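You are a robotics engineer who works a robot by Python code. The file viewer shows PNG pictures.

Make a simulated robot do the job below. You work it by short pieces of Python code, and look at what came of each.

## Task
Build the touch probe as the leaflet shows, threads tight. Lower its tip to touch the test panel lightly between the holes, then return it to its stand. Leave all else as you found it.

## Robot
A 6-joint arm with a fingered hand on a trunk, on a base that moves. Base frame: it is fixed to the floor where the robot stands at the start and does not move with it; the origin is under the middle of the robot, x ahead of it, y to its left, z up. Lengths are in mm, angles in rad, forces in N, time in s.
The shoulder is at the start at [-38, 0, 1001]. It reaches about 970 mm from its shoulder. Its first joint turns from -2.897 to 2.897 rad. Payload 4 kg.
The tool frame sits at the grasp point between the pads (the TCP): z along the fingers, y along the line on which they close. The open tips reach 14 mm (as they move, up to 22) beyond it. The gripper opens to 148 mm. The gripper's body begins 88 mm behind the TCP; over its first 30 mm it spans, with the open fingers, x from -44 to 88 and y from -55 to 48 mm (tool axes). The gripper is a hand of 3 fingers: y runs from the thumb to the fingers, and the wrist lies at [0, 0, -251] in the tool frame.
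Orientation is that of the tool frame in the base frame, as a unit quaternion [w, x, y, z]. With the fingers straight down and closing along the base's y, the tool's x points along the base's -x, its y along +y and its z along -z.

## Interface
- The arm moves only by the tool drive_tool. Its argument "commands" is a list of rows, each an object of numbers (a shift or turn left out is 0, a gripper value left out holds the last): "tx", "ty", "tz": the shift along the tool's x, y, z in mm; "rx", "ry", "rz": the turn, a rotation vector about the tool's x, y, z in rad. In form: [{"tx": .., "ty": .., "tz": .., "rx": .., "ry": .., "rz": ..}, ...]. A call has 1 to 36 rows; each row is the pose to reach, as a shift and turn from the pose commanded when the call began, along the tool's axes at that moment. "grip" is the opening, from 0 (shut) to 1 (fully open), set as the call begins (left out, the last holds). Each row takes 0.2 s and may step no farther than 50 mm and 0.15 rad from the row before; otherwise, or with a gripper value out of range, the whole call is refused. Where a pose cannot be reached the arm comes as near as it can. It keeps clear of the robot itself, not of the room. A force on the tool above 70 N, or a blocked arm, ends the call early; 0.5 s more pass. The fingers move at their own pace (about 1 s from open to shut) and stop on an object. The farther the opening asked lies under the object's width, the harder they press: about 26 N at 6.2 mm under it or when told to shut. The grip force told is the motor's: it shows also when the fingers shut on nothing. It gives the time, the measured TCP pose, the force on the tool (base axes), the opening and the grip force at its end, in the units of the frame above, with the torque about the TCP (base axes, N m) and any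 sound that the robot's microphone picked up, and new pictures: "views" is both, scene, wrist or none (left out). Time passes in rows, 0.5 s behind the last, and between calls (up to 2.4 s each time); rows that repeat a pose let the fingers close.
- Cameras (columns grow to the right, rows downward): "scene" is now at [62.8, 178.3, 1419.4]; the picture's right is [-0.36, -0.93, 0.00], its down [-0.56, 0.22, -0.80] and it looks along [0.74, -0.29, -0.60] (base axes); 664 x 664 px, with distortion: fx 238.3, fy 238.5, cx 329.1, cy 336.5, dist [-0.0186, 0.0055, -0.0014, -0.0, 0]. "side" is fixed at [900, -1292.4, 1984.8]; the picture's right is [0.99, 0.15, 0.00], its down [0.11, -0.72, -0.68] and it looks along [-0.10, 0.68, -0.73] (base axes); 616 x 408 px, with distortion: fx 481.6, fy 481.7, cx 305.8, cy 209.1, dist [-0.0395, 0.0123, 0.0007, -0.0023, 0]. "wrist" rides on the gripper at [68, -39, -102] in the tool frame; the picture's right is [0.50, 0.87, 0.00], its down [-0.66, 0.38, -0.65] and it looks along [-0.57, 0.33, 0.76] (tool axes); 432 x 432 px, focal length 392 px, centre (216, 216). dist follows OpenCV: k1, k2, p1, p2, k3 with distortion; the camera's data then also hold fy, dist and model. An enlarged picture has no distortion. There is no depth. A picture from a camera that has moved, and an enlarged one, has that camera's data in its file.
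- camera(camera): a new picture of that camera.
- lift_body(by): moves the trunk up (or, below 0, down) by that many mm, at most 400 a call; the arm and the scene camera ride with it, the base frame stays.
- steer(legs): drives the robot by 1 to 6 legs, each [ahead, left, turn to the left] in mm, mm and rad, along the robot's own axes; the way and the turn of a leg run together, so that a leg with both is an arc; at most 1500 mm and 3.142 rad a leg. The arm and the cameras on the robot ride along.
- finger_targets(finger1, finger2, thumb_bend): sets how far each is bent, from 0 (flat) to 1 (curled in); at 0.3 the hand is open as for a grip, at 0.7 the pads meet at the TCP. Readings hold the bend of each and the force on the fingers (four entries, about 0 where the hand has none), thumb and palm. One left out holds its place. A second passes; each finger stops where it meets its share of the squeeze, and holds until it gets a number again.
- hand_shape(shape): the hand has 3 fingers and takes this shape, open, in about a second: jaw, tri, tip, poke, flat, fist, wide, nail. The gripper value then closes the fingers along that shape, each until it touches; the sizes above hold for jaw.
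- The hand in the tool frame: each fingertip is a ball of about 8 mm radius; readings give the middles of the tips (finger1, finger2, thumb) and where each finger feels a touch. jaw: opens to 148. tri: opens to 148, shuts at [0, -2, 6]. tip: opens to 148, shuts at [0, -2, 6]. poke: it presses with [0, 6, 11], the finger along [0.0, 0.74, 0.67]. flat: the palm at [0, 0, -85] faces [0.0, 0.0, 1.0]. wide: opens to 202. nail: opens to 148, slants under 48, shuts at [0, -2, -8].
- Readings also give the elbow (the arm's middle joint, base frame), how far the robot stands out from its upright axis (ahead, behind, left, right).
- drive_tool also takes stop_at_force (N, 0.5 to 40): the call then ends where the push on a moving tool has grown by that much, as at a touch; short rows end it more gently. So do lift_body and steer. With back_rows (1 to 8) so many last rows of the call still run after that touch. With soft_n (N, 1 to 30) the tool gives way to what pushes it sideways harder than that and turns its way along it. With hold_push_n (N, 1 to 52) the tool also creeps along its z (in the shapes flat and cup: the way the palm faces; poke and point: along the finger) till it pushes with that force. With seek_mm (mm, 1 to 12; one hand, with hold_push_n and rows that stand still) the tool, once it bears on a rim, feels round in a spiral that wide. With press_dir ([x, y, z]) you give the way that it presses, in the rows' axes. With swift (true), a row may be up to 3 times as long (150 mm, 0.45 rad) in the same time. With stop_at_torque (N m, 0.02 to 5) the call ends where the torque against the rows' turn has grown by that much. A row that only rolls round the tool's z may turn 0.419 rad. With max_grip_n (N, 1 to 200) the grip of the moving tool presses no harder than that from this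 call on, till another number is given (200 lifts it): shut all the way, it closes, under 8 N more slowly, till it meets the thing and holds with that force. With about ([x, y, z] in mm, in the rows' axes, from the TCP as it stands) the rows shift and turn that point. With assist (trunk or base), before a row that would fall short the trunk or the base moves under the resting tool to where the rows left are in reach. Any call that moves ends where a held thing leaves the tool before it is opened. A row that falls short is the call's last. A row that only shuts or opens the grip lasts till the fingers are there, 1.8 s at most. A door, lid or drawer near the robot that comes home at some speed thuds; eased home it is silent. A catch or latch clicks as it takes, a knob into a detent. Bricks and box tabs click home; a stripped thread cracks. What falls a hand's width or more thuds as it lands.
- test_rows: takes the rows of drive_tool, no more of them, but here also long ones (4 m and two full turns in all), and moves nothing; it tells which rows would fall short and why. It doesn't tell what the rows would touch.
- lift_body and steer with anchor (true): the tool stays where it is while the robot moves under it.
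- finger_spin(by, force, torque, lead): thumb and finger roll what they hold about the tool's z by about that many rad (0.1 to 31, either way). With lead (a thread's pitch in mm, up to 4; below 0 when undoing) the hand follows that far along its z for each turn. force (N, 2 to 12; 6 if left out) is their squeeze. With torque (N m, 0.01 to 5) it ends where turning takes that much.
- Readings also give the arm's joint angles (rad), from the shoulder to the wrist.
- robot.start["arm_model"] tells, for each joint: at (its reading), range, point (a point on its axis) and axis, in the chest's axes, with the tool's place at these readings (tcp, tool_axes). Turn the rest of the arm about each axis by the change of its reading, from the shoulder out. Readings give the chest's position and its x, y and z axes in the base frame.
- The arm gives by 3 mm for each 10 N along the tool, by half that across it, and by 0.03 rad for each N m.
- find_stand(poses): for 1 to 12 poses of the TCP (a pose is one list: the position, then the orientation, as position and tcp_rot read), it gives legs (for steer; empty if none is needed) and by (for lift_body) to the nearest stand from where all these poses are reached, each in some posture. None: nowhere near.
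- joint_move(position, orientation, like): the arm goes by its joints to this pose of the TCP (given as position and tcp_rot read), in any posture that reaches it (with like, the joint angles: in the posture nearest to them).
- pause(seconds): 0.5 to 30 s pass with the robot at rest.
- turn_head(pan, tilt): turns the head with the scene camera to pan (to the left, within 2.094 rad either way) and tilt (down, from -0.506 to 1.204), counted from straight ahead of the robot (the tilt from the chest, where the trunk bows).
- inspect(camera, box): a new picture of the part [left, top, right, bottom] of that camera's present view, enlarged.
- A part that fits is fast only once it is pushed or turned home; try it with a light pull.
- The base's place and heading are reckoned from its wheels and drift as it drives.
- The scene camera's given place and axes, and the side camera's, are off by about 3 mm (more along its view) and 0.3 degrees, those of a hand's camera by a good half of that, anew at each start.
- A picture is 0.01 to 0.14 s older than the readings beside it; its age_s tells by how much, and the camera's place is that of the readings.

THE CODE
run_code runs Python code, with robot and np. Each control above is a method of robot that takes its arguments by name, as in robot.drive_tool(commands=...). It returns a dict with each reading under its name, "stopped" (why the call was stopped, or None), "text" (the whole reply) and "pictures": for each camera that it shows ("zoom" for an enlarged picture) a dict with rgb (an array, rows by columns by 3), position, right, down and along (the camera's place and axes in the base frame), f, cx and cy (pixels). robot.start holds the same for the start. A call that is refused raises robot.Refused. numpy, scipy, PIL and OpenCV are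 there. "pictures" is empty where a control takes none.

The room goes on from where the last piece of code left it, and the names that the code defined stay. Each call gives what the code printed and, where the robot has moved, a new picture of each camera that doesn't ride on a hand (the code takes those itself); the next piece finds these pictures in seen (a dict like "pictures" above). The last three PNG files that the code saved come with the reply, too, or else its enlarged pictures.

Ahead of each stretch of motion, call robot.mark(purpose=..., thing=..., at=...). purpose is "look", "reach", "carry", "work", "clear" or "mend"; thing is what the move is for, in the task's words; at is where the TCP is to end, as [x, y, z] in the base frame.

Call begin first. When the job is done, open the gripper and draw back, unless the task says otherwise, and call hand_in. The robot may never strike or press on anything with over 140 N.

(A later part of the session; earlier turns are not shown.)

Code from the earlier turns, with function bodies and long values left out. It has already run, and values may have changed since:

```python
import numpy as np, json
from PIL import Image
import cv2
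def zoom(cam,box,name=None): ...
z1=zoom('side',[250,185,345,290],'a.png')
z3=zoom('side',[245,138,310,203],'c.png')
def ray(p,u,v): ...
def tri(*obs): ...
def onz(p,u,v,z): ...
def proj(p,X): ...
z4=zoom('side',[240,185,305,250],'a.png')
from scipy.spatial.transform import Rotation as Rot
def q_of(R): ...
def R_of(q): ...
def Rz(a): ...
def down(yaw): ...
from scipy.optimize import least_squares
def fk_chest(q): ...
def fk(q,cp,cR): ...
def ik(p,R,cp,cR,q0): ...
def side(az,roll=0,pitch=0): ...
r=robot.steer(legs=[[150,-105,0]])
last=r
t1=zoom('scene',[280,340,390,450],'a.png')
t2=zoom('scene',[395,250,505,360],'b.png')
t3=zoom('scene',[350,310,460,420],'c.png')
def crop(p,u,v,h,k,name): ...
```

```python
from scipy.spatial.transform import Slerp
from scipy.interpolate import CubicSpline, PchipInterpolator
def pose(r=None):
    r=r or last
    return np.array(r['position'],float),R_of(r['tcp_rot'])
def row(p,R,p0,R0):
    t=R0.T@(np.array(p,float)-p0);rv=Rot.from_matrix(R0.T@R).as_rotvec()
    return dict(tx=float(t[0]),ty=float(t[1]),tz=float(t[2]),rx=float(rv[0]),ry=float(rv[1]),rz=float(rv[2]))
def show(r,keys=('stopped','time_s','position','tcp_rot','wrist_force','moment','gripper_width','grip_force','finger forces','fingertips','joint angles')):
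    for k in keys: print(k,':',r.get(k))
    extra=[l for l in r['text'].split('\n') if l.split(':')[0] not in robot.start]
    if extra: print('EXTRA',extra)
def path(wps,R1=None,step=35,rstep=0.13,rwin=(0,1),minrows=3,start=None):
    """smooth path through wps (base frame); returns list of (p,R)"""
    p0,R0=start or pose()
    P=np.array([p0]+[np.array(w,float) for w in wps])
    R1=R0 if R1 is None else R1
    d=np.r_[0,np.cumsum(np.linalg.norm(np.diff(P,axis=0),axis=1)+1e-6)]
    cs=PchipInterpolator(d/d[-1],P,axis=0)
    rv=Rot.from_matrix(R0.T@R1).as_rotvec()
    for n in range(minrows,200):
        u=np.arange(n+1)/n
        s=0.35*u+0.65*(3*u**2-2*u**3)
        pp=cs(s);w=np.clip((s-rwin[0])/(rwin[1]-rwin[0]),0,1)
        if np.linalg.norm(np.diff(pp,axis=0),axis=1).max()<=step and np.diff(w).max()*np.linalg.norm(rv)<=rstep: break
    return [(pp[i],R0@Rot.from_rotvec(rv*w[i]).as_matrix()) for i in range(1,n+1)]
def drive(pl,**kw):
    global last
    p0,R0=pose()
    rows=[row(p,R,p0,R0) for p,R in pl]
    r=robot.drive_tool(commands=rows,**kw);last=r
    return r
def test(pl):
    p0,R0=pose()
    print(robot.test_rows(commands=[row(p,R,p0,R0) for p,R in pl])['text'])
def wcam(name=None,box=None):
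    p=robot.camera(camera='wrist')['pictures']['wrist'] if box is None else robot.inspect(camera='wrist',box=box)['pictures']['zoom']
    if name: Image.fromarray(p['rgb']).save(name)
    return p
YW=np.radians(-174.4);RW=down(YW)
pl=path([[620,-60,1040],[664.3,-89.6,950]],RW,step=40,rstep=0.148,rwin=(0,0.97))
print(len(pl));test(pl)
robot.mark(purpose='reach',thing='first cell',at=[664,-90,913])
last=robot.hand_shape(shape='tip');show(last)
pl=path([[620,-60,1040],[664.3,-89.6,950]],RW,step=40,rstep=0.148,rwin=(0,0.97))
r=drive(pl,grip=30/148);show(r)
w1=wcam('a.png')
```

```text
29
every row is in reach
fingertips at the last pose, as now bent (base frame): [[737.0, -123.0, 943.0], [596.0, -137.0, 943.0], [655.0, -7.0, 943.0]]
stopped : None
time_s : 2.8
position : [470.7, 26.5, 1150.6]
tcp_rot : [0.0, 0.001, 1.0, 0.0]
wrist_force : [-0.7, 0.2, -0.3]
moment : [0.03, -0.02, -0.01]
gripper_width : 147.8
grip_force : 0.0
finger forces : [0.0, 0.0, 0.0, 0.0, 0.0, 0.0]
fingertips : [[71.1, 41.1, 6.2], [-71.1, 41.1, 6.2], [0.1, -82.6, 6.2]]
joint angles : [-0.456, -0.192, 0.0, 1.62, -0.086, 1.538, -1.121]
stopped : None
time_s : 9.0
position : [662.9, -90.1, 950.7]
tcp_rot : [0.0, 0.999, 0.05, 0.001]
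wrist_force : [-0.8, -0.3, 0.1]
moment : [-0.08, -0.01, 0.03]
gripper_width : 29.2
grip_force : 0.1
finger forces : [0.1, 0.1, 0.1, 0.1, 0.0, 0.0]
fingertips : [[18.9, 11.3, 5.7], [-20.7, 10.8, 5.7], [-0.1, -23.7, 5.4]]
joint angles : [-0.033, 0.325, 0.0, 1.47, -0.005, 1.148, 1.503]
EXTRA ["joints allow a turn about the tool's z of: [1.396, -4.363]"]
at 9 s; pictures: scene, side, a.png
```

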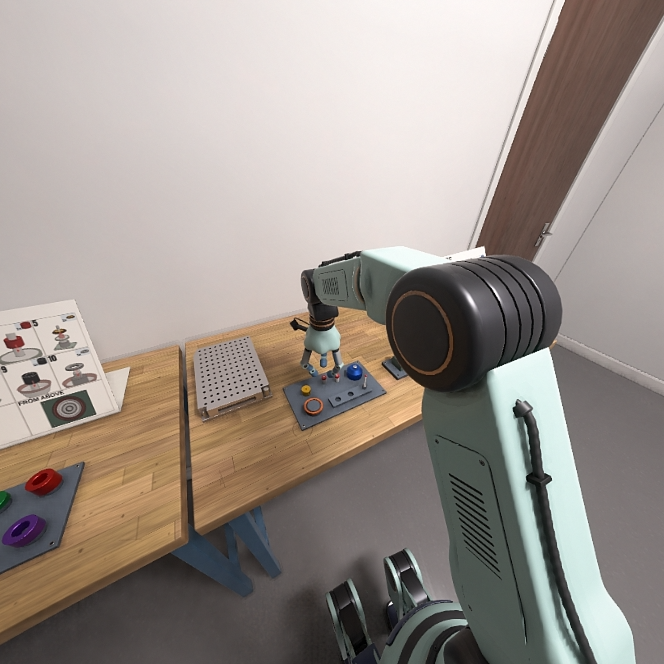

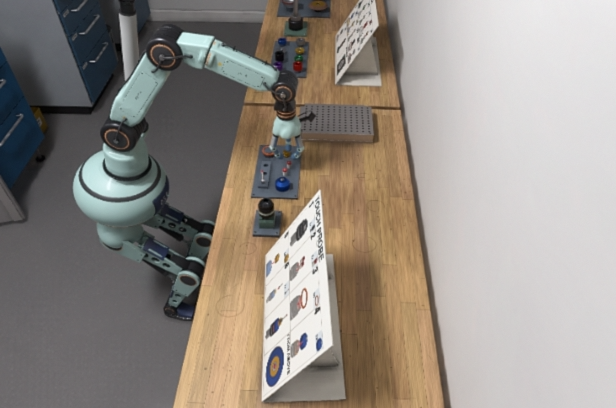

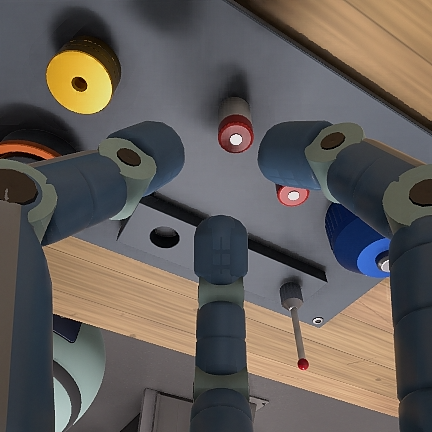

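```python
print({a:b for a,b in w1.items() if a!='rgb'})
print('cell1 wrist',onz(w1,236,139.5,910),'cell2',onz(w1,293.5,196,910),'gold',onz(w1,79,84,904),'ruby',onz(w1,303,364.5,944),'hole left',onz(w1,164,237,894.5),'screw',onz(w1,318.5,321,885.5))
u1=zoom('scene',[270,300,380,410],'a.png')
u2=zoom('side',[255,115,325,185],'b.png')
p,R=pose()
for t in last['fingertips']:
    X=p+R@np.array(t);print(X,proj(u1,X),proj(u2,X),proj(w1,X))
print(last['chest position'],last['chest axes'],last['robot x, y, heading'],u1['position'])
w1z=wcam('c.png',[100,90,340,330])
```

```text
{'position': array([ 727.4,  -44.2, 1052. ]), 'right': array([ 0.58, -0.81, -0.  ]), 'down': array([-0.62, -0.44,  0.65]), 'along': array([-0.53, -0.38, -0.76]), 'f': 392.0, 'cx': 216.0, 'cy': 216.0, 'age_s': 0.044}
cell1 wrist [666.5 -97.9 910. ] cell2 [ 658.7 -137.1  910. ] gold [647.8 -36.2 904. ] ruby [ 593.6 -197.9  944. ] hole left [ 588.1 -108.6  894.5] screw [ 572.8 -247.   885.5]
[682.85 -99.46 945.04] [331.12 379.72] [331.11 242.26] [275.   160.39]
[ 643.39 -102.91  944.96] [368.76 433.35] [261.14 239.58] [212.62 237.06]
[660.44 -66.53 945.3 ] [281.41 428.98] [301.92 200.86] [150.41 158.14]
[82.6, -105.0, 1007.6] [[0.9806, -0.0036, -0.196], [0.0037, 1.0, 0.0], [0.196, -0.0007, 0.9806]] [148.2, -101.8, -0.003] [ 213.2   73.5 1419.4]
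at 9 s; pictures: a.png, b.png, c.png
```

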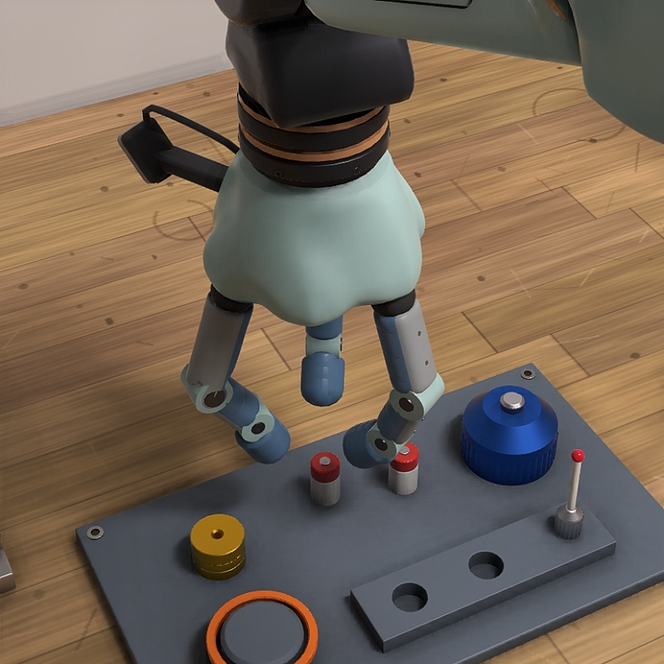

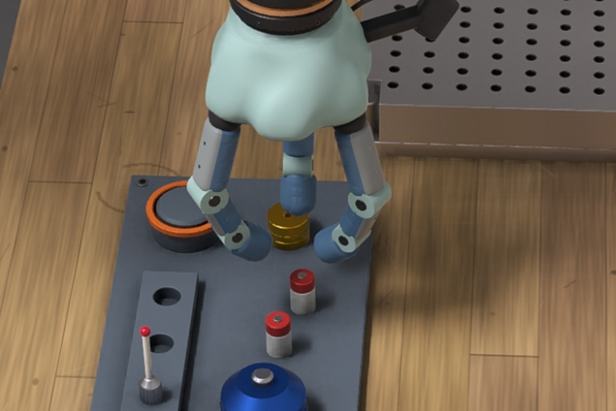

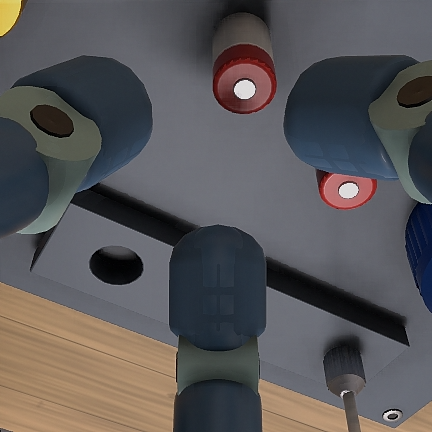

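```python
from PIL import ImageDraw
def sheet(items,name,h=20,k=6,cols=5):
    """items: (pic,u,v,label) ; crops with a cross at (u,v)"""
    n=len(items);rows=(n+cols-1)//cols;S=2*h*k
    out=Image.new('RGB',(S*min(cols,n),S*rows))
    for i,it in enumerate(items):
        p,u,v,lab=it[:4];hh=it[4] if len(it)>4 else h;kk=S/(2*hh)
        M=np.array([[1/kk,0,u-(S/2-0.5)/kk],[0,1/kk,v-(S/2-0.5)/kk]])
        im=Image.fromarray(cv2.warpAffine(p['rgb'],M,(S,S),flags=cv2.INTER_CUBIC|cv2.WARP_INVERSE_MAP))
        d=ImageDraw.Draw(im);c=S/2-0.5
        d.line([(c-6,c),(c+6,c)],fill=(0,255,0));d.line([(c,c-6),(c,c+6)],fill=(0,255,0));d.text((3,3),lab,fill=(255,255,0))
        out.paste(im,((i%cols)*S,(i//cols)*S))
    out.save(name)
def wz(u,v,h=36):
    u=int(np.clip(round(u),h,432-h));v=int(np.clip(round(v),h,432-h))
    return wcam(None,[u-h,v-h,u+h,v+h])
def conv(pa,u,v,pb):
    return (pb['cx']+(u-pa['cx'])*pb['f']/pa['f'],pb['cy']+(v-pa['cy'])*pb['f']/pa['f'])
W1={'cell1':(236,139.5),'cell2':(293.5,196),'gold':(79,84),'ruby':(303,364.5),'holeL':(164,237),'scrNR':(318.5,321)}
WZ={}
for k,(u,v) in W1.items():
    p=wz(u,v);WZ[k]=(p,)+conv(w1,u,v,p)
sheet([(p,u,v,k,120) for k,(p,u,v) in WZ.items()],'a.png',h=30,k=5,cols=3)
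SC={'cell1':(264.5,219),'cell2':(343.5,208.5),'gold':(157,291),'ruby':(516.5,213.5),'holeL':(349,354),'holeM':(425,322),'scrNR':(619,304),'scrNL':(142,514),'scrFL':(36,290),'scrFR':(466.5,132),'stud':(451,157),'post':(201.5,391)}
SD={'cell1':(380,151),'cell2':(354.5,197),'gold':(365.5,85),'ruby':(211,211.5),'holeL':(234.5,173),'holeM':(227,224),'scrNR':(156,357),'scrNL':(208,50),'scrFL':(446,57.5),'scrFR':(419,366),'stud':(338,258),'post':(256,74)}
sheet([(t1,u,v,k,60 if k=='post' else 20) for k,(u,v) in SC.items()],'b.png',cols=4)
sheet([(z3,u,v,k,60 if k=='post' else 20) for k,(u,v) in SD.items()],'c.png',cols=4)
```

```text
at 9 s; pictures: a.png, b.png, c.png
```

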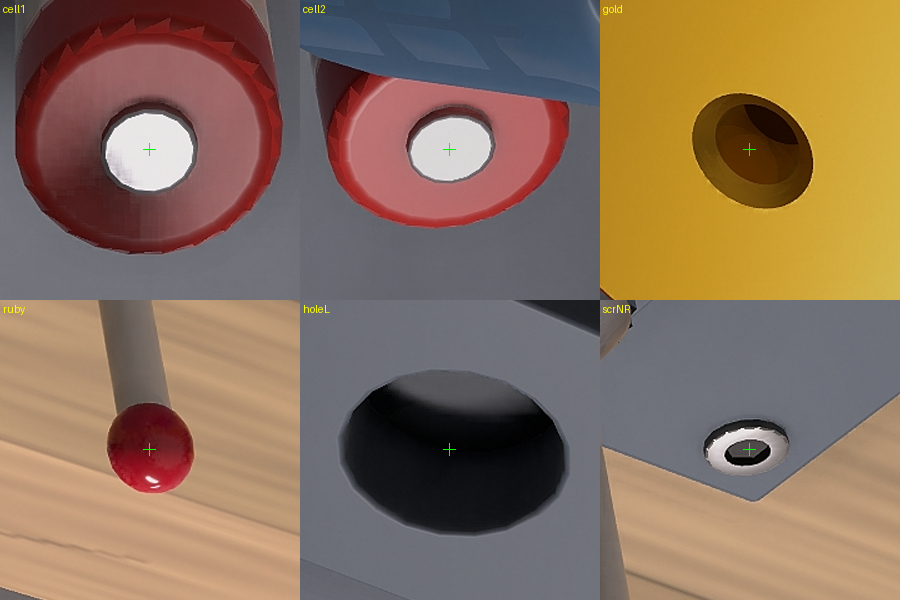

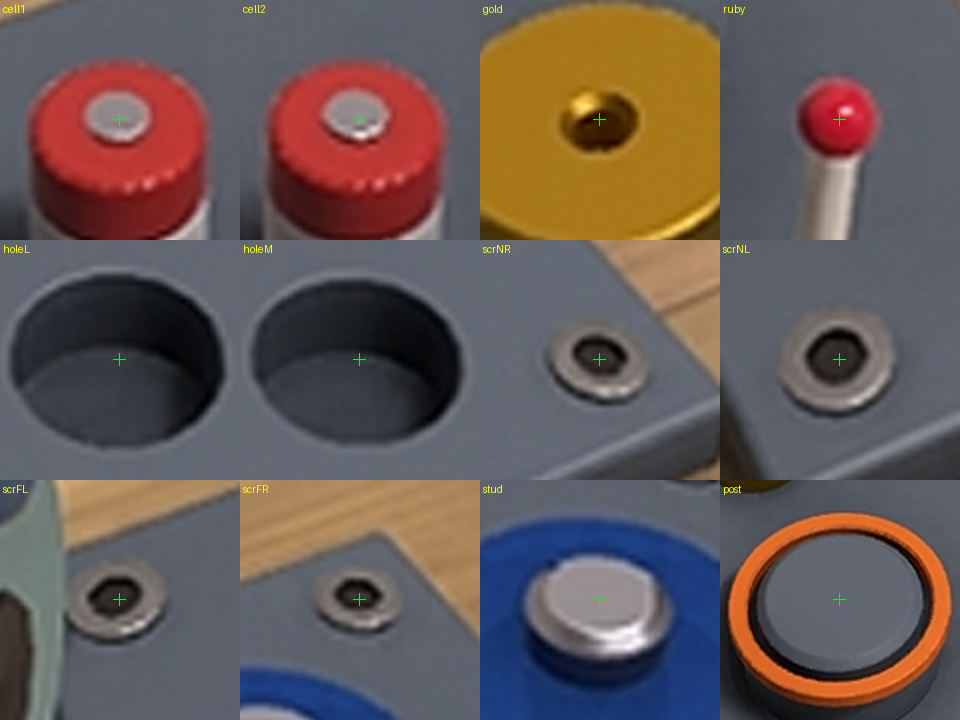

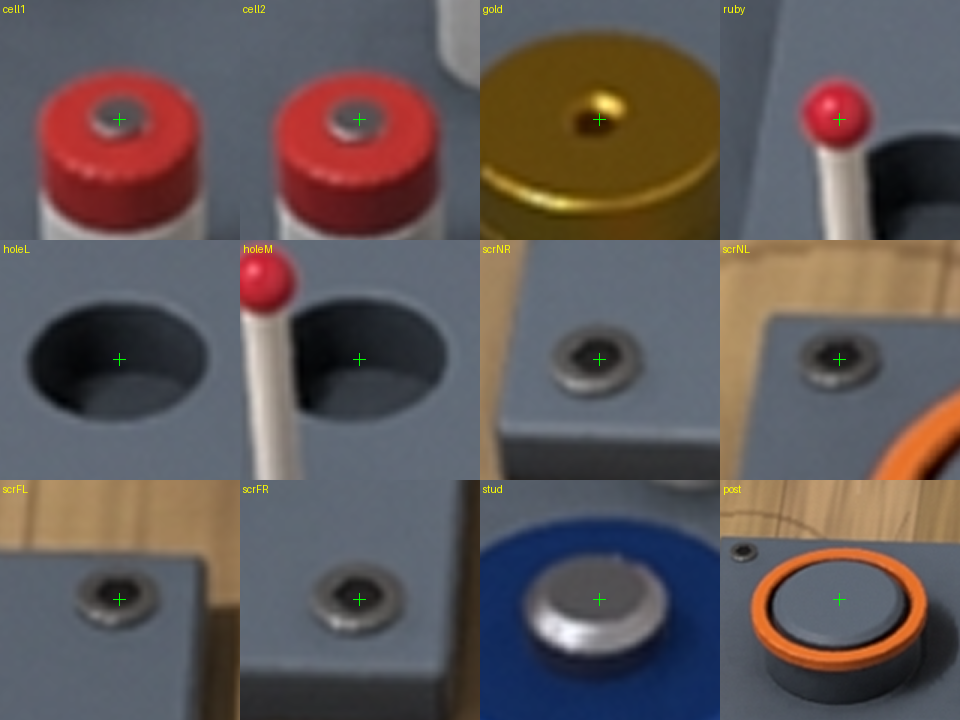

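```python
OBS=[]  # (cam, pic, u, v, name, sigma)
for k,(u,v) in SC.items(): OBS.append(('scene',t1,u+0.2,v,k,0.5))
for k,(u,v) in SD.items(): OBS.append(('side',z3,u+0.2,v,k,0.5))
cor={'cell1':(0,2),'cell2':(1,0),'gold':(3,1),'ruby':(1,-1),'holeL':(4,2),'scrNR':(-2,2)}
for k,(p,u,v) in WZ.items(): OBS.append(('wrist',p,u+cor[k][0]*0.8,v+cor[k][1]*0.8,k,3))
OBS+= [('scene',t3,327.5,207.5,'holeA',0.6),('scene',t3,355.5,197,'holeB',0.6),('side',z4,266,98,'holeA',0.6),('side',z4,262,125,'holeB',0.6),
       ('scene',t3,413,338.5,'stNR',0.6),('side',z4,198,298,'stNR',0.6),('scene',t3,210,314,'stFL',0.6),('side',z4,348.5,171.5,'stFL',0.6)]
def cpic(p,e):
    """picture with the camera error e (shift, turn; in the camera's own axes)"""
    C=np.c_[p['right'],p['down'],p['along']]
    C2=C@Rot.from_rotvec(e[3:]).as_matrix()
    q=dict(p);q['position']=np.array(p['position'],float)+C@e[:3];q['right'],q['down'],q['along']=C2.T
    return q
p,R=pose();TIPS=[p+R@np.array(t) for t in last['fingertips']]
def sph_edge(pc,X,r,dirv):
    d=X-pc['position'];n=d/np.linalg.norm(d);e=dirv-n*(dirv@n);e/=np.linalg.norm(e)
    return proj(pc,X+r*e)
def tipres(E):
    pc=cpic(w1z,E['wrist'])
    return [(sph_edge(pc,TIPS[2],8,pc['right'])[0]-152.5)/3,(sph_edge(pc,TIPS[0],8,-pc['right'])[0]-284)/3,(proj(pc,TIPS[1])[0]-217.5)/3,(sph_edge(pc,TIPS[1],8,-pc['down'])[1]-224.5)/5]
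EXTRA=[tipres]
PRI={'scene':[3,3,4]+[0.005]*3,'side':[6,6,6]+[0.006]*3,'wrist':[1.8,1.8,2]+[0.003]*3}
def bundle(verbose=True):
    names=sorted({o[4] for o in OBS});cams=list(PRI)
    X0=np.array([tri(*[(o[1],o[2],o[3]) for o in OBS if o[4]==n])[0] for n in names])
    def un(x): return {c:x[6*i:6*i+6] for i,c in enumerate(cams)},dict(zip(names,x[18:].reshape(-1,3)))
    def f(x):
        E,L=un(x);res=[]
        for c,p,u,v,n,s in OBS: res+=list((proj(cpic(p,E[c]),L[n])-[u,v])/s)
        for c in cams: res+=list(E[c]/PRI[c])
        for g in EXTRA: res+=list(g(E))
        return np.array(res)
    s=least_squares(f,np.r_[np.zeros(18),X0.ravel()],x_scale='jac')
    E,L=un(s.x);sd=np.sqrt(np.diag(np.linalg.inv(s.jac.T@s.jac)));Es,Ls=un(sd)
    if verbose:
        print('rms',np.sqrt(np.mean(s.fun**2)),'max',np.abs(s.fun).max())
        for c in cams: print(c,E[c][:3],E[c][3:]*1000,'sd',Es[c][:3],Es[c][3:]*1000)
        for n in names: print(n,L[n],Ls[n])
    return E,L,s
E,L,s=bundle();print(tipres(E))
```

```text
rms 0.3654080921053036 max 1.3971846416102307
scene [ 1.77 -0.71  0.61] [ 5.51  3.05 -2.74] sd [1.99 2.13 2.31] [3.03 2.75 2.57]
side [-1.27  0.15 -0.18] [0.13 1.67 3.57] sd [4.08 4.29 5.17] [2.59 2.61 2.82]
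wrist [-2.51  0.17 -0.66] [-0.41 -1.71 -1.47] sd [0.46 0.94 1.58] [2.56 2.58 2.39]
cell1 [666.46 -94.22 914.11] [1.08 0.84 1.6 ]
cell2 [ 659.1  -132.29  914.22] [1.09 0.89 1.57]
gold [647.95 -34.06 907.54] [1.11 0.81 1.64]
holeA [ 642.2  -342.39  977.92] [1.23 1.36 1.5 ]
holeB [ 643.84 -360.08  978.38] [1.25 1.41 1.51]
holeL [ 589.01 -105.41  898.34] [1.18 0.86 1.58]
holeM [ 592.93 -145.34  898.41] [1.18 0.93 1.57]
post [587.02 -35.06 908.52] [1.18 0.85 1.62]
ruby [ 597.18 -190.04  948.41] [1.15 0.97 1.46]
scrFL [684.62  16.08 890.06] [1.14 0.89 1.76]
scrFR [ 708.2  -226.48  890.01] [1.16 1.09 1.66]
scrNL [551.17   3.34 890.31] [1.26 0.89 1.69]
scrNR [ 574.94 -239.3   890.19] [1.24 1.11 1.56]
stFL [ 670.55 -306.52  893.86] [1.24 1.28 1.64]
stNR [ 615.15 -396.29  893.78] [1.37 1.53 1.64]
stud [ 661.5  -191.    925.68] [1.12 0.98 1.55]
[np.float64(-0.20286724270995174), np.float64(0.3462482662659833), np.float64(-0.5546340773618018), np.float64(0.20722839982996105)]
at 9 s; pictures: none, as the robot has not moved
```

```python
robot.mark(purpose='reach',thing='first cell',at=[666.5,-94.2,913.5])
r=drive(path([[666.5,-94.2,930],[666.5,-94.2,913.5]],RW,step=9));show(r)
w2=wcam('a.png',[108,90,324,306])
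p,R=pose()
pc=cpic(w2,E['wrist'])
print('cell pred',proj(pc,L['cell1']))
for t in last['fingertips']:
    X=p+R@np.array(t);print(X,proj(pc,X))
u3=zoom('scene',[290,345,360,415],'b.png')
u4=zoom('side',[260,140,320,195],'c.png')
w2f=wcam()
```

```text
stopped : None
time_s : 10.6
position : [665.8, -93.0, 911.8]
tcp_rot : [0.0, 0.999, 0.05, 0.002]
wrist_force : [0.1, -0.8, -0.4]
moment : [-0.03, -0.03, -0.04]
gripper_width : 29.2
grip_force : 0.1
finger forces : [0.0, 0.1, 0.0, 0.1, 0.0, 0.0]
fingertips : [[18.9, 11.3, 5.7], [-20.7, 10.8, 5.7], [-0.1, -23.7, 5.4]]
joint angles : [-0.024, 0.368, 0.0, 1.51, -0.005, 1.065, 1.496]
EXTRA ["joints allow a turn about the tool's z of: [1.396, -4.363]"]
cell pred [234.59 214.61]
[ 685.76 -102.36  906.18] [345.8  130.84]
[ 646.3  -105.81  906.02] [219.66 284.7 ]
[663.36 -69.43 906.39] [ 97.85 125.86]
at 11 s; pictures: scene, side, a.png, b.png, c.png
```

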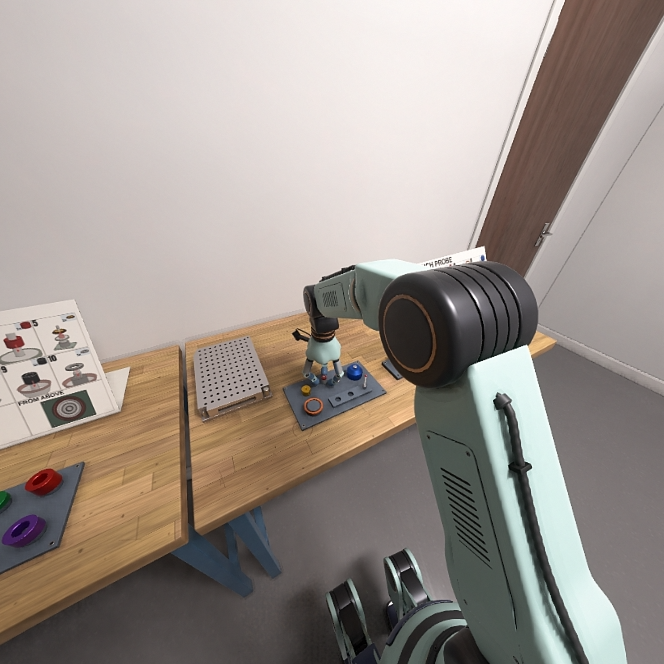

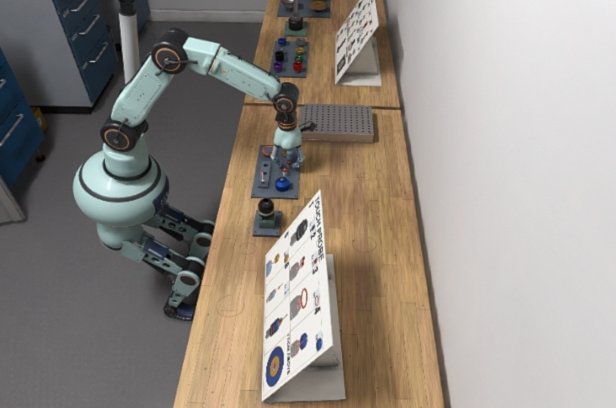

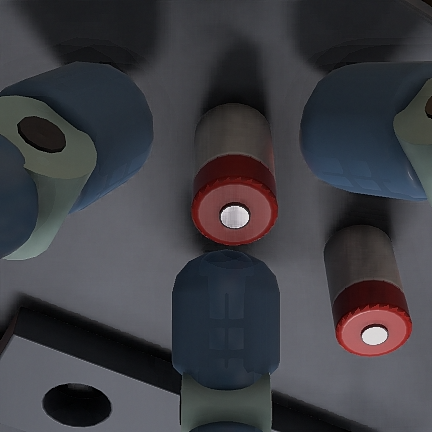

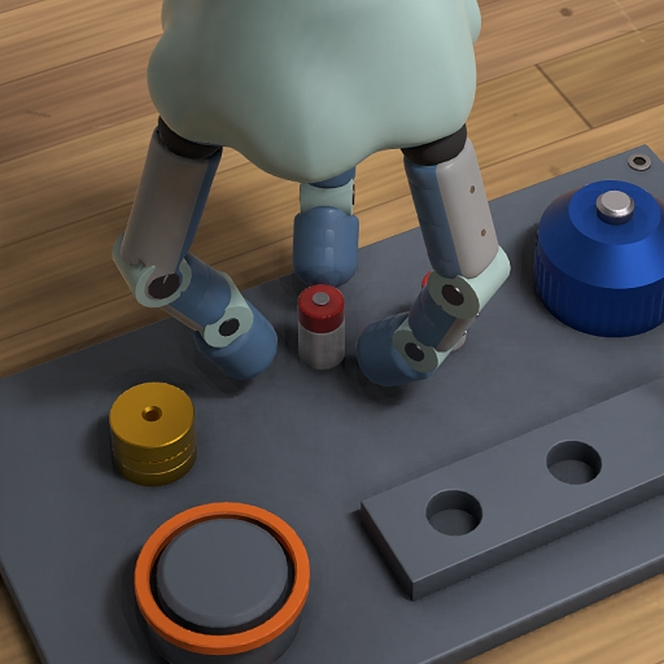

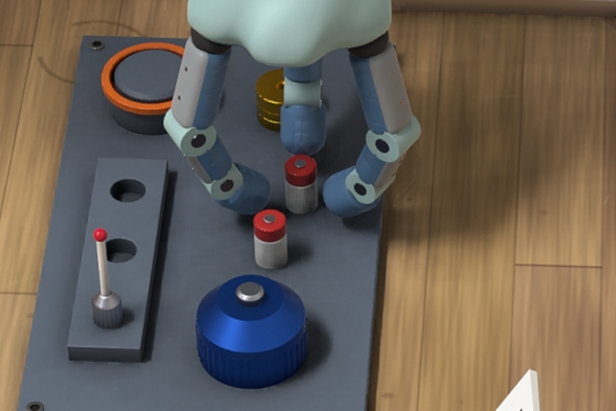

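```python
r=robot.camera(camera='wrist');print(r['text']);print(r.keys())
pw=r['pictures']['wrist']
p,R=pose()
np.set_printoptions(precision=4)
print(pw['position'],R.T@(pw['position']-p),R.T@np.c_[pw['right'],pw['down'],pw['along']])
s0=robot.start;p0_,R0_=pose(s0);pw0=s0['pictures']['wrist']
print(R0_.T@(pw0['position']-p0_),R0_.T@np.c_[pw0['right'],pw0['down'],pw0['along']])
print(w1['position'],w2['position'])
np.set_printoptions(precision=2)
print(fk(np.array(last['joint angles']),np.array(last['chest position']),np.array(last['chest axes']).T)[0])
```

```text
taken
dict_keys(['stopped', 'text', 'taken', 'pictures'])
[ 729.7  -48.4 1014.1] [  68.442   -37.9763 -102.0351] [[ 0.4994 -0.655  -0.5671]
 [ 0.8664  0.3789  0.3253]
 [ 0.0018 -0.6538  0.7566]]
[  67.3  -37.3 -102.1] [[ 0.5005 -0.6553 -0.5658]
 [ 0.8657  0.3782  0.3277]
 [-0.0007 -0.6539  0.7566]]
[ 727.4  -44.2 1052. ] [ 729.7  -48.4 1014.1]
[665.91 -94.82 913.02]
at 11 s; pictures: none, as the robot has not moved
```

```python
MC=np.array([67.55,-39,-102.])
_t=np.arccos(0.7566)
CM=np.c_[[0.5,0.8660,0],[-0.8660*np.cos(_t),0.5*np.cos(_t),-np.sin(_t)],[-0.8660*np.sin(_t),0.5*np.sin(_t),np.cos(_t)]]
def tcp_of(pw):
    C=np.c_[pw['right'],pw['down'],pw['along']]
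    R=Rot.from_matrix(C@CM.T).as_matrix()
    return np.array(pw['position'],float)-R@MC,R
def pose(r=None):
    if r is not None: return np.array(r['position'],float),R_of(r['tcp_rot'])
    return tcp_of(wcam())
p,R=tcp_of(w1);TIPS=[p+R@np.array(t) for t in [[18.9, 11.3, 5.7], [-20.7, 10.8, 5.7], [-0.1, -23.7, 5.4]]]
OBS+=[('wrist',w2,235,215.5,'cell1',2),('wrist',w2,375,335.5,'cell2',2),('wrist',w2,77,405,'holeL',2)]
E,L,s=bundle()
p,R=pose();print('tcp',p,'cell in tool',R.T@(L['cell1']-p))
```

```text
rms 0.3637849248018194 max 1.2443150224199329
scene [ 1.49 -0.54  1.13] [ 5.57  2.64 -2.61] sd [1.99 2.13 2.22] [3.01 2.74 2.55]
side [-1.14  0.25 -0.52] [-0.15  2.23  3.11] sd [4.07 4.25 4.96] [2.57 2.59 2.81]
wrist [-2.24 -1.07 -0.72] [-0.44 -1.58 -1.38] sd [0.45 0.93 1.58] [2.4  2.43 2.32]
cell1 [667.36 -93.96 913.28] [1.07 0.83 1.54]
cell2 [ 659.98 -132.03  913.38] [1.08 0.88 1.51]
gold [648.85 -33.74 906.66] [1.1  0.8  1.58]
holeA [ 643.04 -342.25  977.14] [1.22 1.31 1.47]
holeB [ 644.67 -359.95  977.6 ] [1.24 1.36 1.48]
holeL [ 589.9  -105.17  897.41] [1.16 0.85 1.51]
holeM [ 593.8  -145.12  897.52] [1.17 0.91 1.52]
post [587.89 -34.76 907.62] [1.16 0.84 1.56]
ruby [ 598.03 -189.85  947.58] [1.13 0.95 1.42]
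scrFL [685.57  16.45 889.17] [1.13 0.88 1.7 ]
scrFR [ 709.13 -226.26  889.17] [1.15 1.07 1.6 ]
scrNL [552.03   3.66 889.34] [1.23 0.88 1.63]
scrNR [ 575.79 -239.14  889.3 ] [1.23 1.07 1.51]
stFL [ 671.45 -306.36  893.01] [1.23 1.24 1.59]
stNR [ 616.02 -396.19  892.91] [1.36 1.47 1.6 ]
stud [ 662.39 -190.79  924.85] [1.11 0.96 1.51]
tcp [666.66 -93.73 911.83] cell in tool [ 0.69  0.29 -1.44]
at 11 s; pictures: none, as the robot has not moved
```

```python
last=robot.drive_tool(commands=[dict(tx=0.8,ty=0.4,tz=-0.8)]*3,grip=0,max_grip_n=7);show(last)
w3=wcam('a.png',[144,110,300,266])
u3=zoom('scene',[290,345,360,415],'b.png')
print(pose())
```

```text
stopped : None
time_s : 11.7
position : [666.9, -93.6, 914.1]
tcp_rot : [0.0, 0.999, 0.05, 0.002]
wrist_force : [-0.4, -1.1, -0.1]
moment : [-0.01, -0.03, 0.01]
gripper_width : 6.3
grip_force : 6.8
finger forces : [2.4, 2.3, 0.0, 0.0, 2.2, 0.0]
fingertips : [[11.7, 5.7, 5.9], [-11.9, 7.7, 7.0], [0.9, -12.4, 7.1]]
joint angles : [-0.024, 0.368, 0.0, 1.504, -0.005, 1.068, 1.494]
EXTRA ['mean force: [-0.14, 0.36, 0.54]', 'touch: [[4.8, 3.4, 7.3], [-6.9, 4.9, 7.2], [0.4, -6.1, 7.5]]', "joints allow a turn about the tool's z of: [1.396, -4.363]"]
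(array([667.82, -93.51, 914.55]), array([[ 1. ,  0.1,  0. ],
       [ 0.1, -1. ,  0. ],
       [ 0. , -0. , -1. ]]))
at 12 s; pictures: scene, side, a.png, b.png
```

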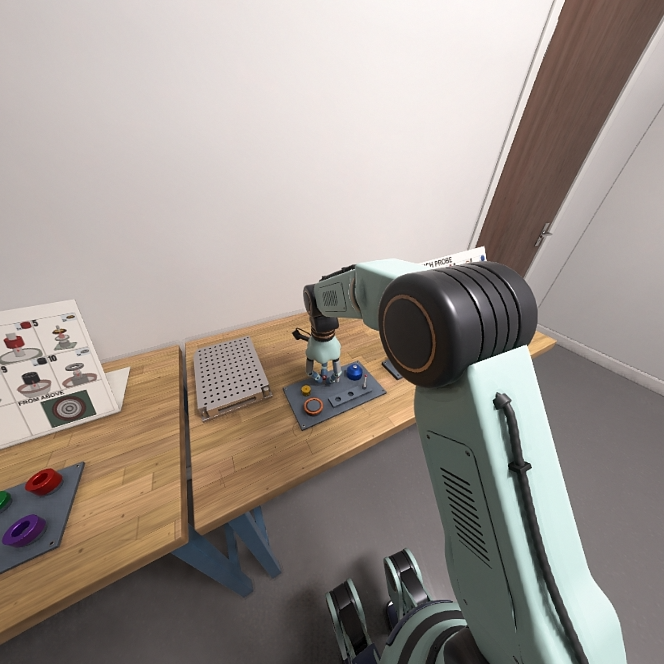

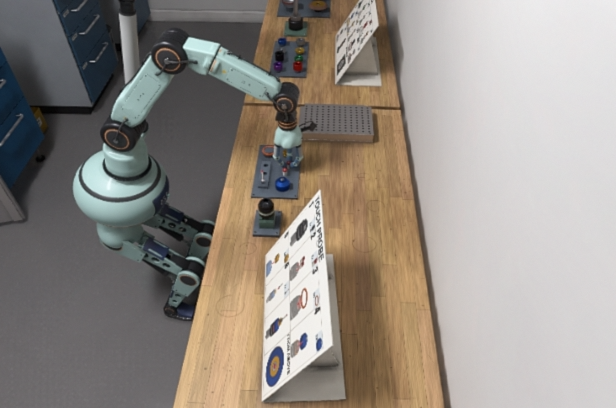

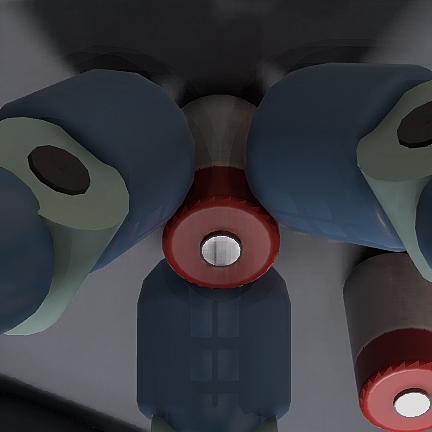

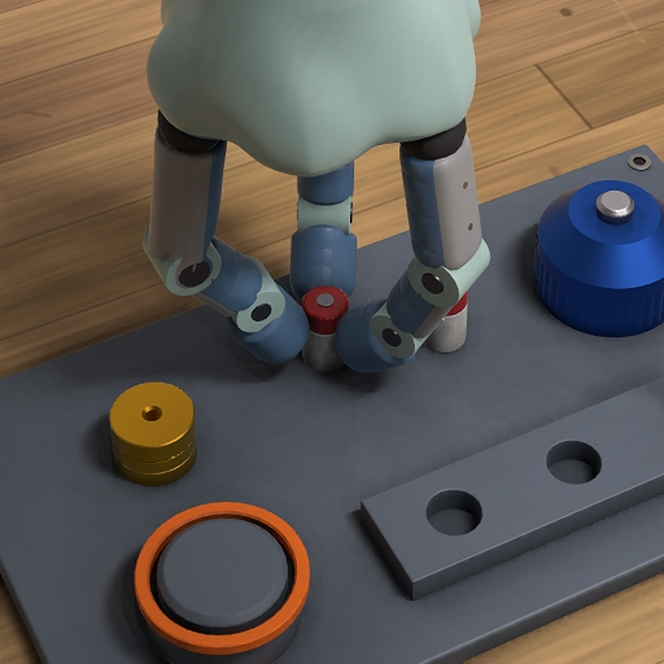

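```python
robot.mark(purpose='carry',thing='first cell',at=[644.7,-360,992])
p,R=pose()
r=drive(path([p+[0,0,25],[660,-160,1005],[648,-300,1026],[644.7,-360,1016]],RW,step=30));show(r)
w4=wcam('a.png',[124,70,324,270]);w4f=wcam()
u4=zoom('side',[235,170,300,235],'b.png')
sc=robot.camera(camera='scene')['pictures']['scene']
u5=zoom('scene',[370,305,440,375],'c.png')
print(pose())
```

```text
stopped : None
time_s : 15.2
position : [642.3, -360.3, 1014.2]
tcp_rot : [0.001, 0.999, 0.046, -0.001]
wrist_force : [-1.0, 0.5, -0.1]
moment : [-0.01, 0.0, -0.01]
gripper_width : 10.0
grip_force : 7.3
finger forces : [6.8, 6.8, 0.0, 0.1, 5.7, 0.0]
fingertips : [[11.5, 5.2, 5.6], [-11.5, 7.1, 6.7], [-0.5, -11.8, 6.5]]
joint angles : [0.494, 0.422, 0.0, 1.15, 0.091, 1.398, 0.972]
EXTRA ['touch: [[4.2, 3.2, 5.3], [-7.9, 5.2, 6.2], [0.3, -5.8, 6.0]]', "joints allow a turn about the tool's z of: [1.92, -3.84]"]
(array([ 641.93, -360.39, 1013.51]), array([[ 1.  ,  0.09, -0.  ],
       [ 0.09, -1.  , -0.  ],
       [-0.  ,  0.  , -1.  ]]))
at 15 s; pictures: scene, side, a.png, b.png, c.png
```

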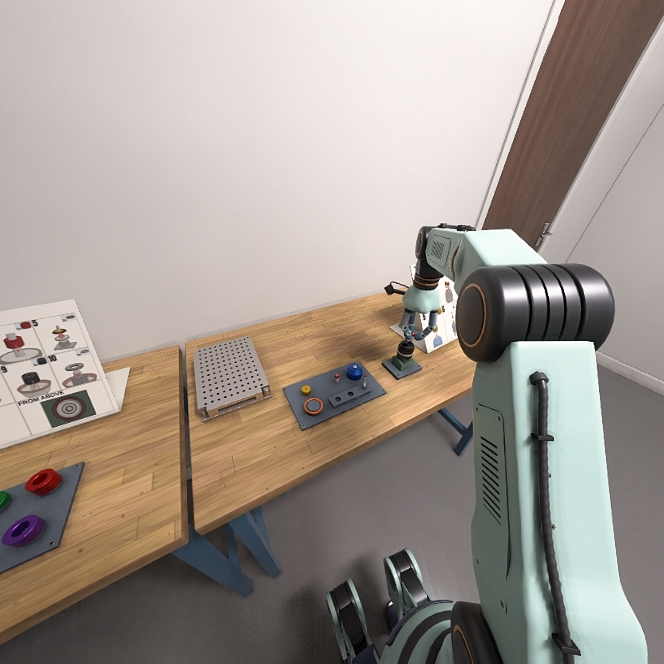

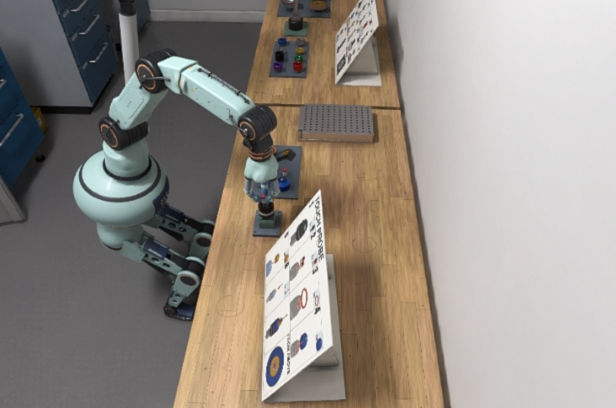

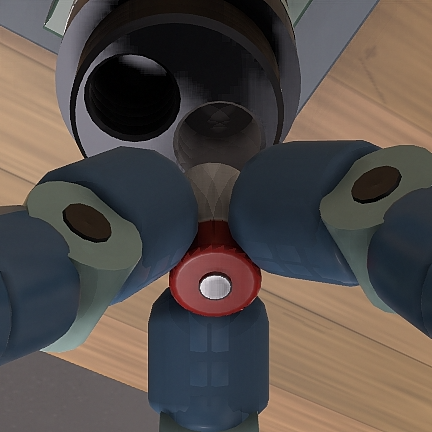

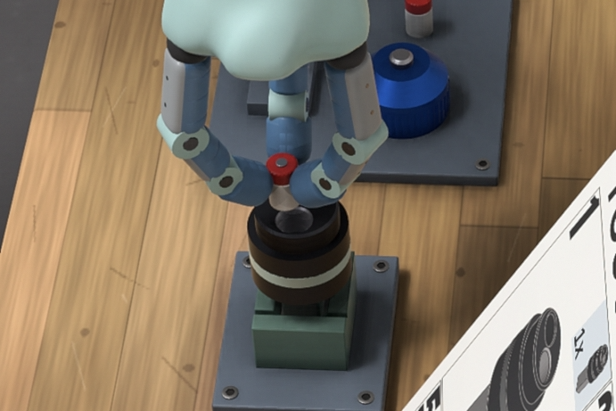

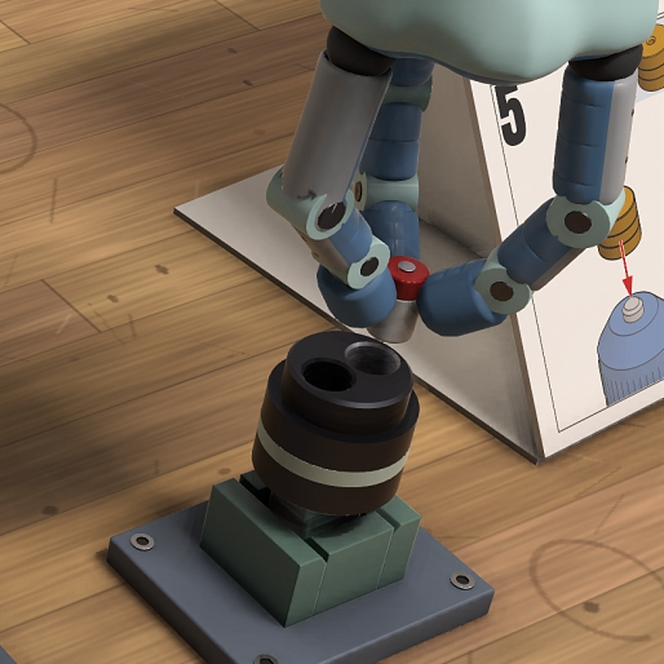

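```python
def circ(c,r,n=(0,0,1),N=48):
    n=np.array(n,float);n/=np.linalg.norm(n);a=np.cross(n,[0.3,1,0.1]);a/=np.linalg.norm(a);b=np.cross(n,a)
    t=np.linspace(0,2*np.pi,N+1)
    return np.array(c)+r*(np.outer(np.cos(t),a)+np.outer(np.sin(t),b))
def panel(p,cam,u,v,h,curves=(),S=480,gain=1.0,grid=0):
    kk=S/(2*h);M=np.array([[1/kk,0,u-(S/2-0.5)/kk],[0,1/kk,v-(S/2-0.5)/kk]])
    a=cv2.warpAffine(p['rgb'],M,(S,S),flags=cv2.INTER_CUBIC|cv2.WARP_INVERSE_MAP)
    if gain!=1: a=(255*(a/255.)**(1/gain)).astype(np.uint8)
    im=Image.fromarray(a);d=ImageDraw.Draw(im);pc=cpic(p,E[cam])
    for i,cv in enumerate(curves):
        for X in np.atleast_2d(cv):
            x,y=(proj(pc,X)-0.5-[u,v])*kk+(S/2-0.5)
            d.ellipse([x-0.9,y-0.9,x+0.9,y+0.9],fill=[(0,255,0),(255,255,0),(0,255,255),(255,0,255)][i%4])
    if grid:
        for g in range(int((u-h)//grid+1)*grid,int(u+h),grid):
            x=(g-u)*kk+S/2-0.5;d.line([(x,0),(x,6)],fill=(255,255,0));d.text((x-8,8),str(g),fill=(255,255,0))
        for g in range(int((v-h)//grid+1)*grid,int(v+h),grid):
            y=(g-v)*kk+S/2-0.5;d.line([(0,y),(6,y)],fill=(255,255,0));d.text((8,y-5),str(g),fill=(255,255,0))
    return im
def join(ims,name):
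    out=Image.new('RGB',(sum(i.width for i in ims),max(i.height for i in ims)));x=0
    for i in ims: out.paste(i,(x,0));x+=i.width
    out.save(name)
def ctri(*obs): return tri(*[(cpic(p,E[c]),u+0.5,v+0.5) for c,p,u,v in obs])
nub,e=ctri(('wrist',w4,215,287),('side',u4,281.5,162.5),('scene',u5,407,266));print(nub,e)
p,R=pose();print('nub in tool',R.T@(nub-p))
cv=[circ(L['holeA'],8.3),circ(L['holeB'],8.3),circ(nub-[0,0,1],7.25),circ(nub-[0,0,25],7.25)]
join([panel(w4,'wrist',190,175,150,cv,S=720,gain=1.6)],'a.png')
join([panel(u4,'side',288,195,50,cv,gain=1.5),panel(u5,'scene',375,325,80,cv,gain=1.5)],'b.png')
```

```text
[ 641.4 -361.3 1015.5] [0.6 0.6 0.1]
nub in tool [-0.62  0.86 -1.99]
at 15 s; pictures: a.png, b.png
```

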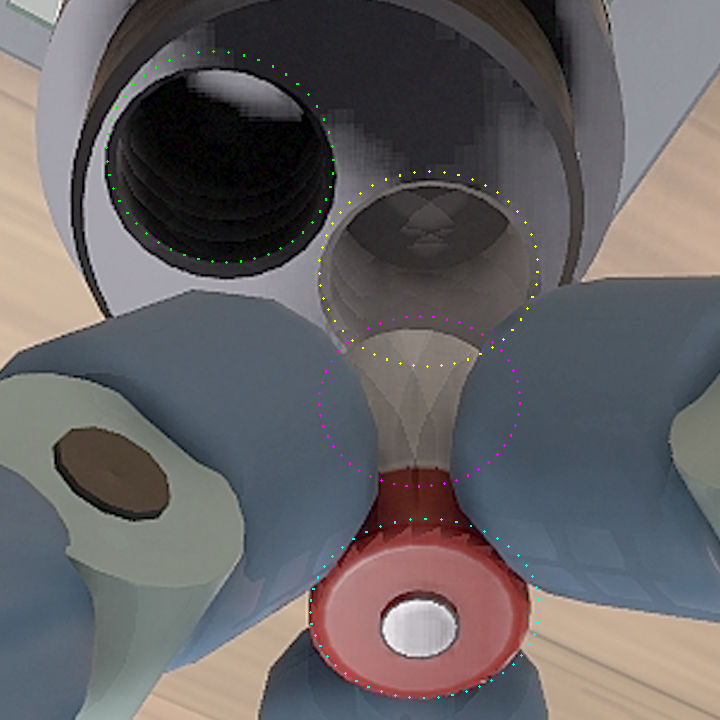

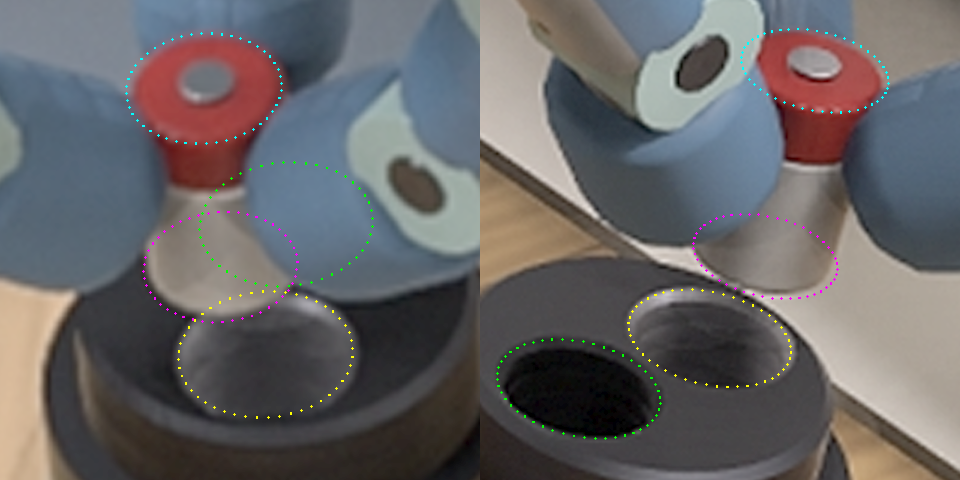

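```python
OBS+=[('wrist',w4,132.3+.5,96.9+.5,'holeA',1.5),('wrist',w4,218.5+.5,141.5+.5,'holeB',2),('wrist',w4,215.2+.5,286.9+.5,'nub1',1.5),
      ('side',u4,281.2+.5,161.7+.5,'nub1',0.5),('scene',u5,406.5+.5,265.8+.5,'nub1',0.7),('scene',u5,328+.5,374.5+.5,'holeA',0.8),('scene',u5,372+.5,358+.5,'holeB',0.8)]
E,L,s=bundle()
nub=L['nub1'];p,R=pose();print('nub in tool',R.T@(nub-p))
cv=[circ(L['holeA'],8.3),circ(L['holeB'],8.3),circ(nub-[0,0,1],7.0),circ(nub-[0,0,24.5],7.0)]
join([panel(w4,'wrist',190,175,150,cv,S=720,gain=1.6)],'a.png')
join([panel(u4,'side',288,195,50,cv,gain=1.5),panel(u5,'scene',375,325,80,cv,gain=1.5)],'b.png')
```

```text
rms 0.36537819139470695 max 1.1935267009650912
scene [ 1.15 -0.5   0.19] [ 5.43  3.44 -2.07] sd [1.93 2.09 1.04] [2.94 2.52 2.31]
side [-3.8  -0.75 -2.5 ] [-1.07  3.76  3.77] sd [2.92 3.51 3.14] [2.19 2.01 2.55]
wrist [-2.15 -1.21 -0.66] [-0.87 -2.3  -0.51] sd [0.44 0.91 1.58] [2.25 2.27 1.92]
cell1 [667.25 -94.05 912.95] [1.05 0.81 1.44]
cell2 [ 659.81 -132.18  913.07] [1.05 0.82 1.41]
gold [648.79 -33.72 906.29] [1.07 0.8  1.47]
holeA [ 642.47 -342.62  977.15] [1.05 0.8  1.43]
holeB [ 644.08 -360.3   977.52] [1.06 0.81 1.44]
holeL [ 589.66 -105.21  897.06] [1.08 0.82 1.4 ]
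holeM [ 593.51 -145.22  897.2 ] [1.09 0.84 1.41]
nub1 [ 640.97 -361.33 1015.52] [1.04 0.8  1.4 ]
post [587.77 -34.71 907.21] [1.09 0.84 1.45]
ruby [ 597.68 -190.01  947.37] [1.05 0.82 1.36]
scrFL [685.65  16.49 888.72] [1.11 0.87 1.57]
scrFR [ 708.85 -226.55  888.9 ] [1.11 0.86 1.51]
scrNL [551.93   3.81 888.84] [1.11 0.86 1.48]
scrNR [ 575.35 -239.34  889.02] [1.11 0.85 1.4 ]
stFL [ 671.   -306.69  892.8 ] [1.14 0.87 1.51]
stNR [ 615.38 -396.55  892.74] [1.18 0.89 1.53]
stud [ 662.1  -190.99  924.63] [1.07 0.82 1.43]
nub in tool [-1.05  0.86 -2.  ]
at 15 s; pictures: a.png, b.png
```

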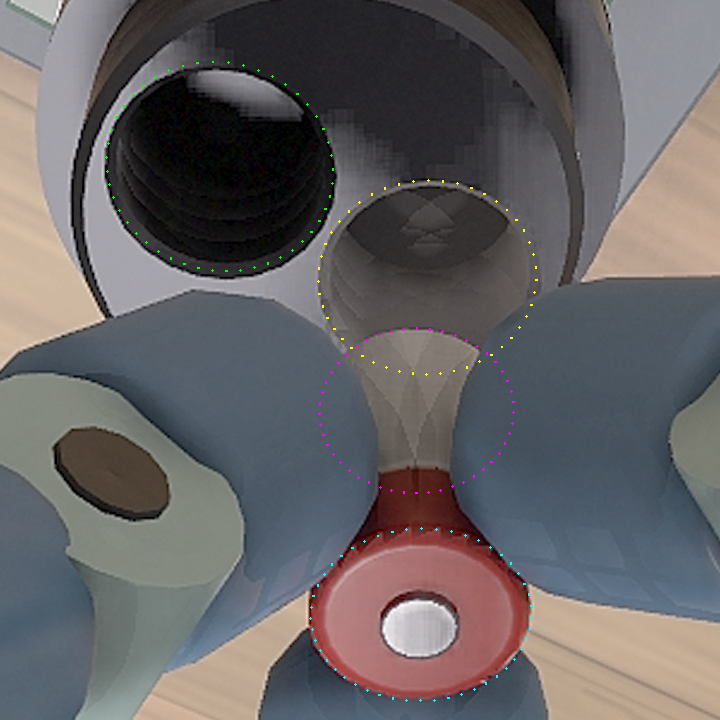

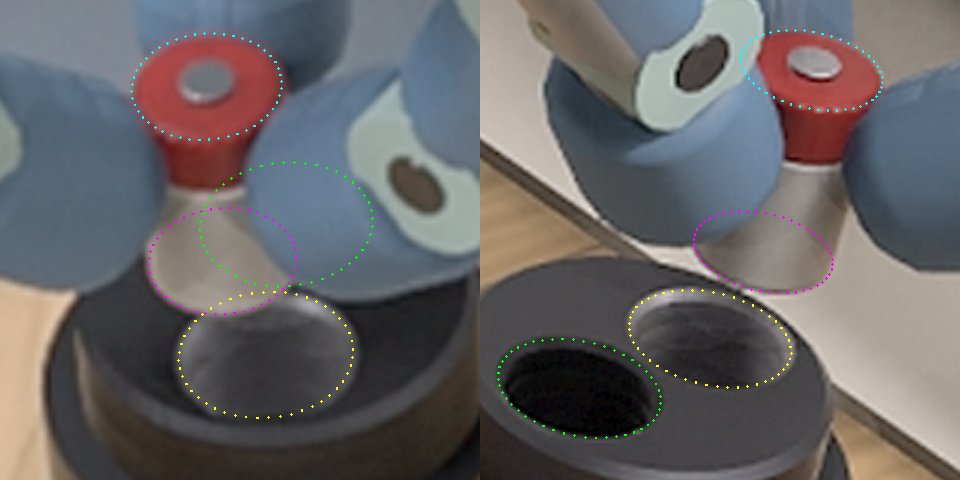

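```python
p,R=pose();off=L['nub1']-p
tgt=np.r_[L['holeB'][:2]-off[:2],977.4+2.5+24.5-off[2]]
print(tgt)
r=drive(path([tgt+[0,0,4],tgt],None,step=5));
p,R=pose();print('err',p-tgt,r['wrist_force'])
w5=wcam('a.png',[124,70,324,270])
nub=p+off
cv=[circ(L['holeA'],8.3),circ(L['holeB'],8.3),circ(nub-[0,0,1],7.0),circ(nub-[0,0,24.5],7.0)]
join([panel(w5,'wrist',190,215,150,cv,S=720,gain=1.6)],'a.png')
u4=zoom('side',[235,170,300,235]);u5=zoom('scene',[370,305,440,375])
join([panel(u4,'side',288,205,50,cv,gain=1.5),panel(u5,'scene',375,335,80,cv,gain=1.5)],'b.png')
```

```text
[ 645.04 -359.35 1002.39]
err [0.19 0.31 1.3 ] [-0.6, 0.7, -0.6]
at 16 s; pictures: scene, side, a.png, b.png
```

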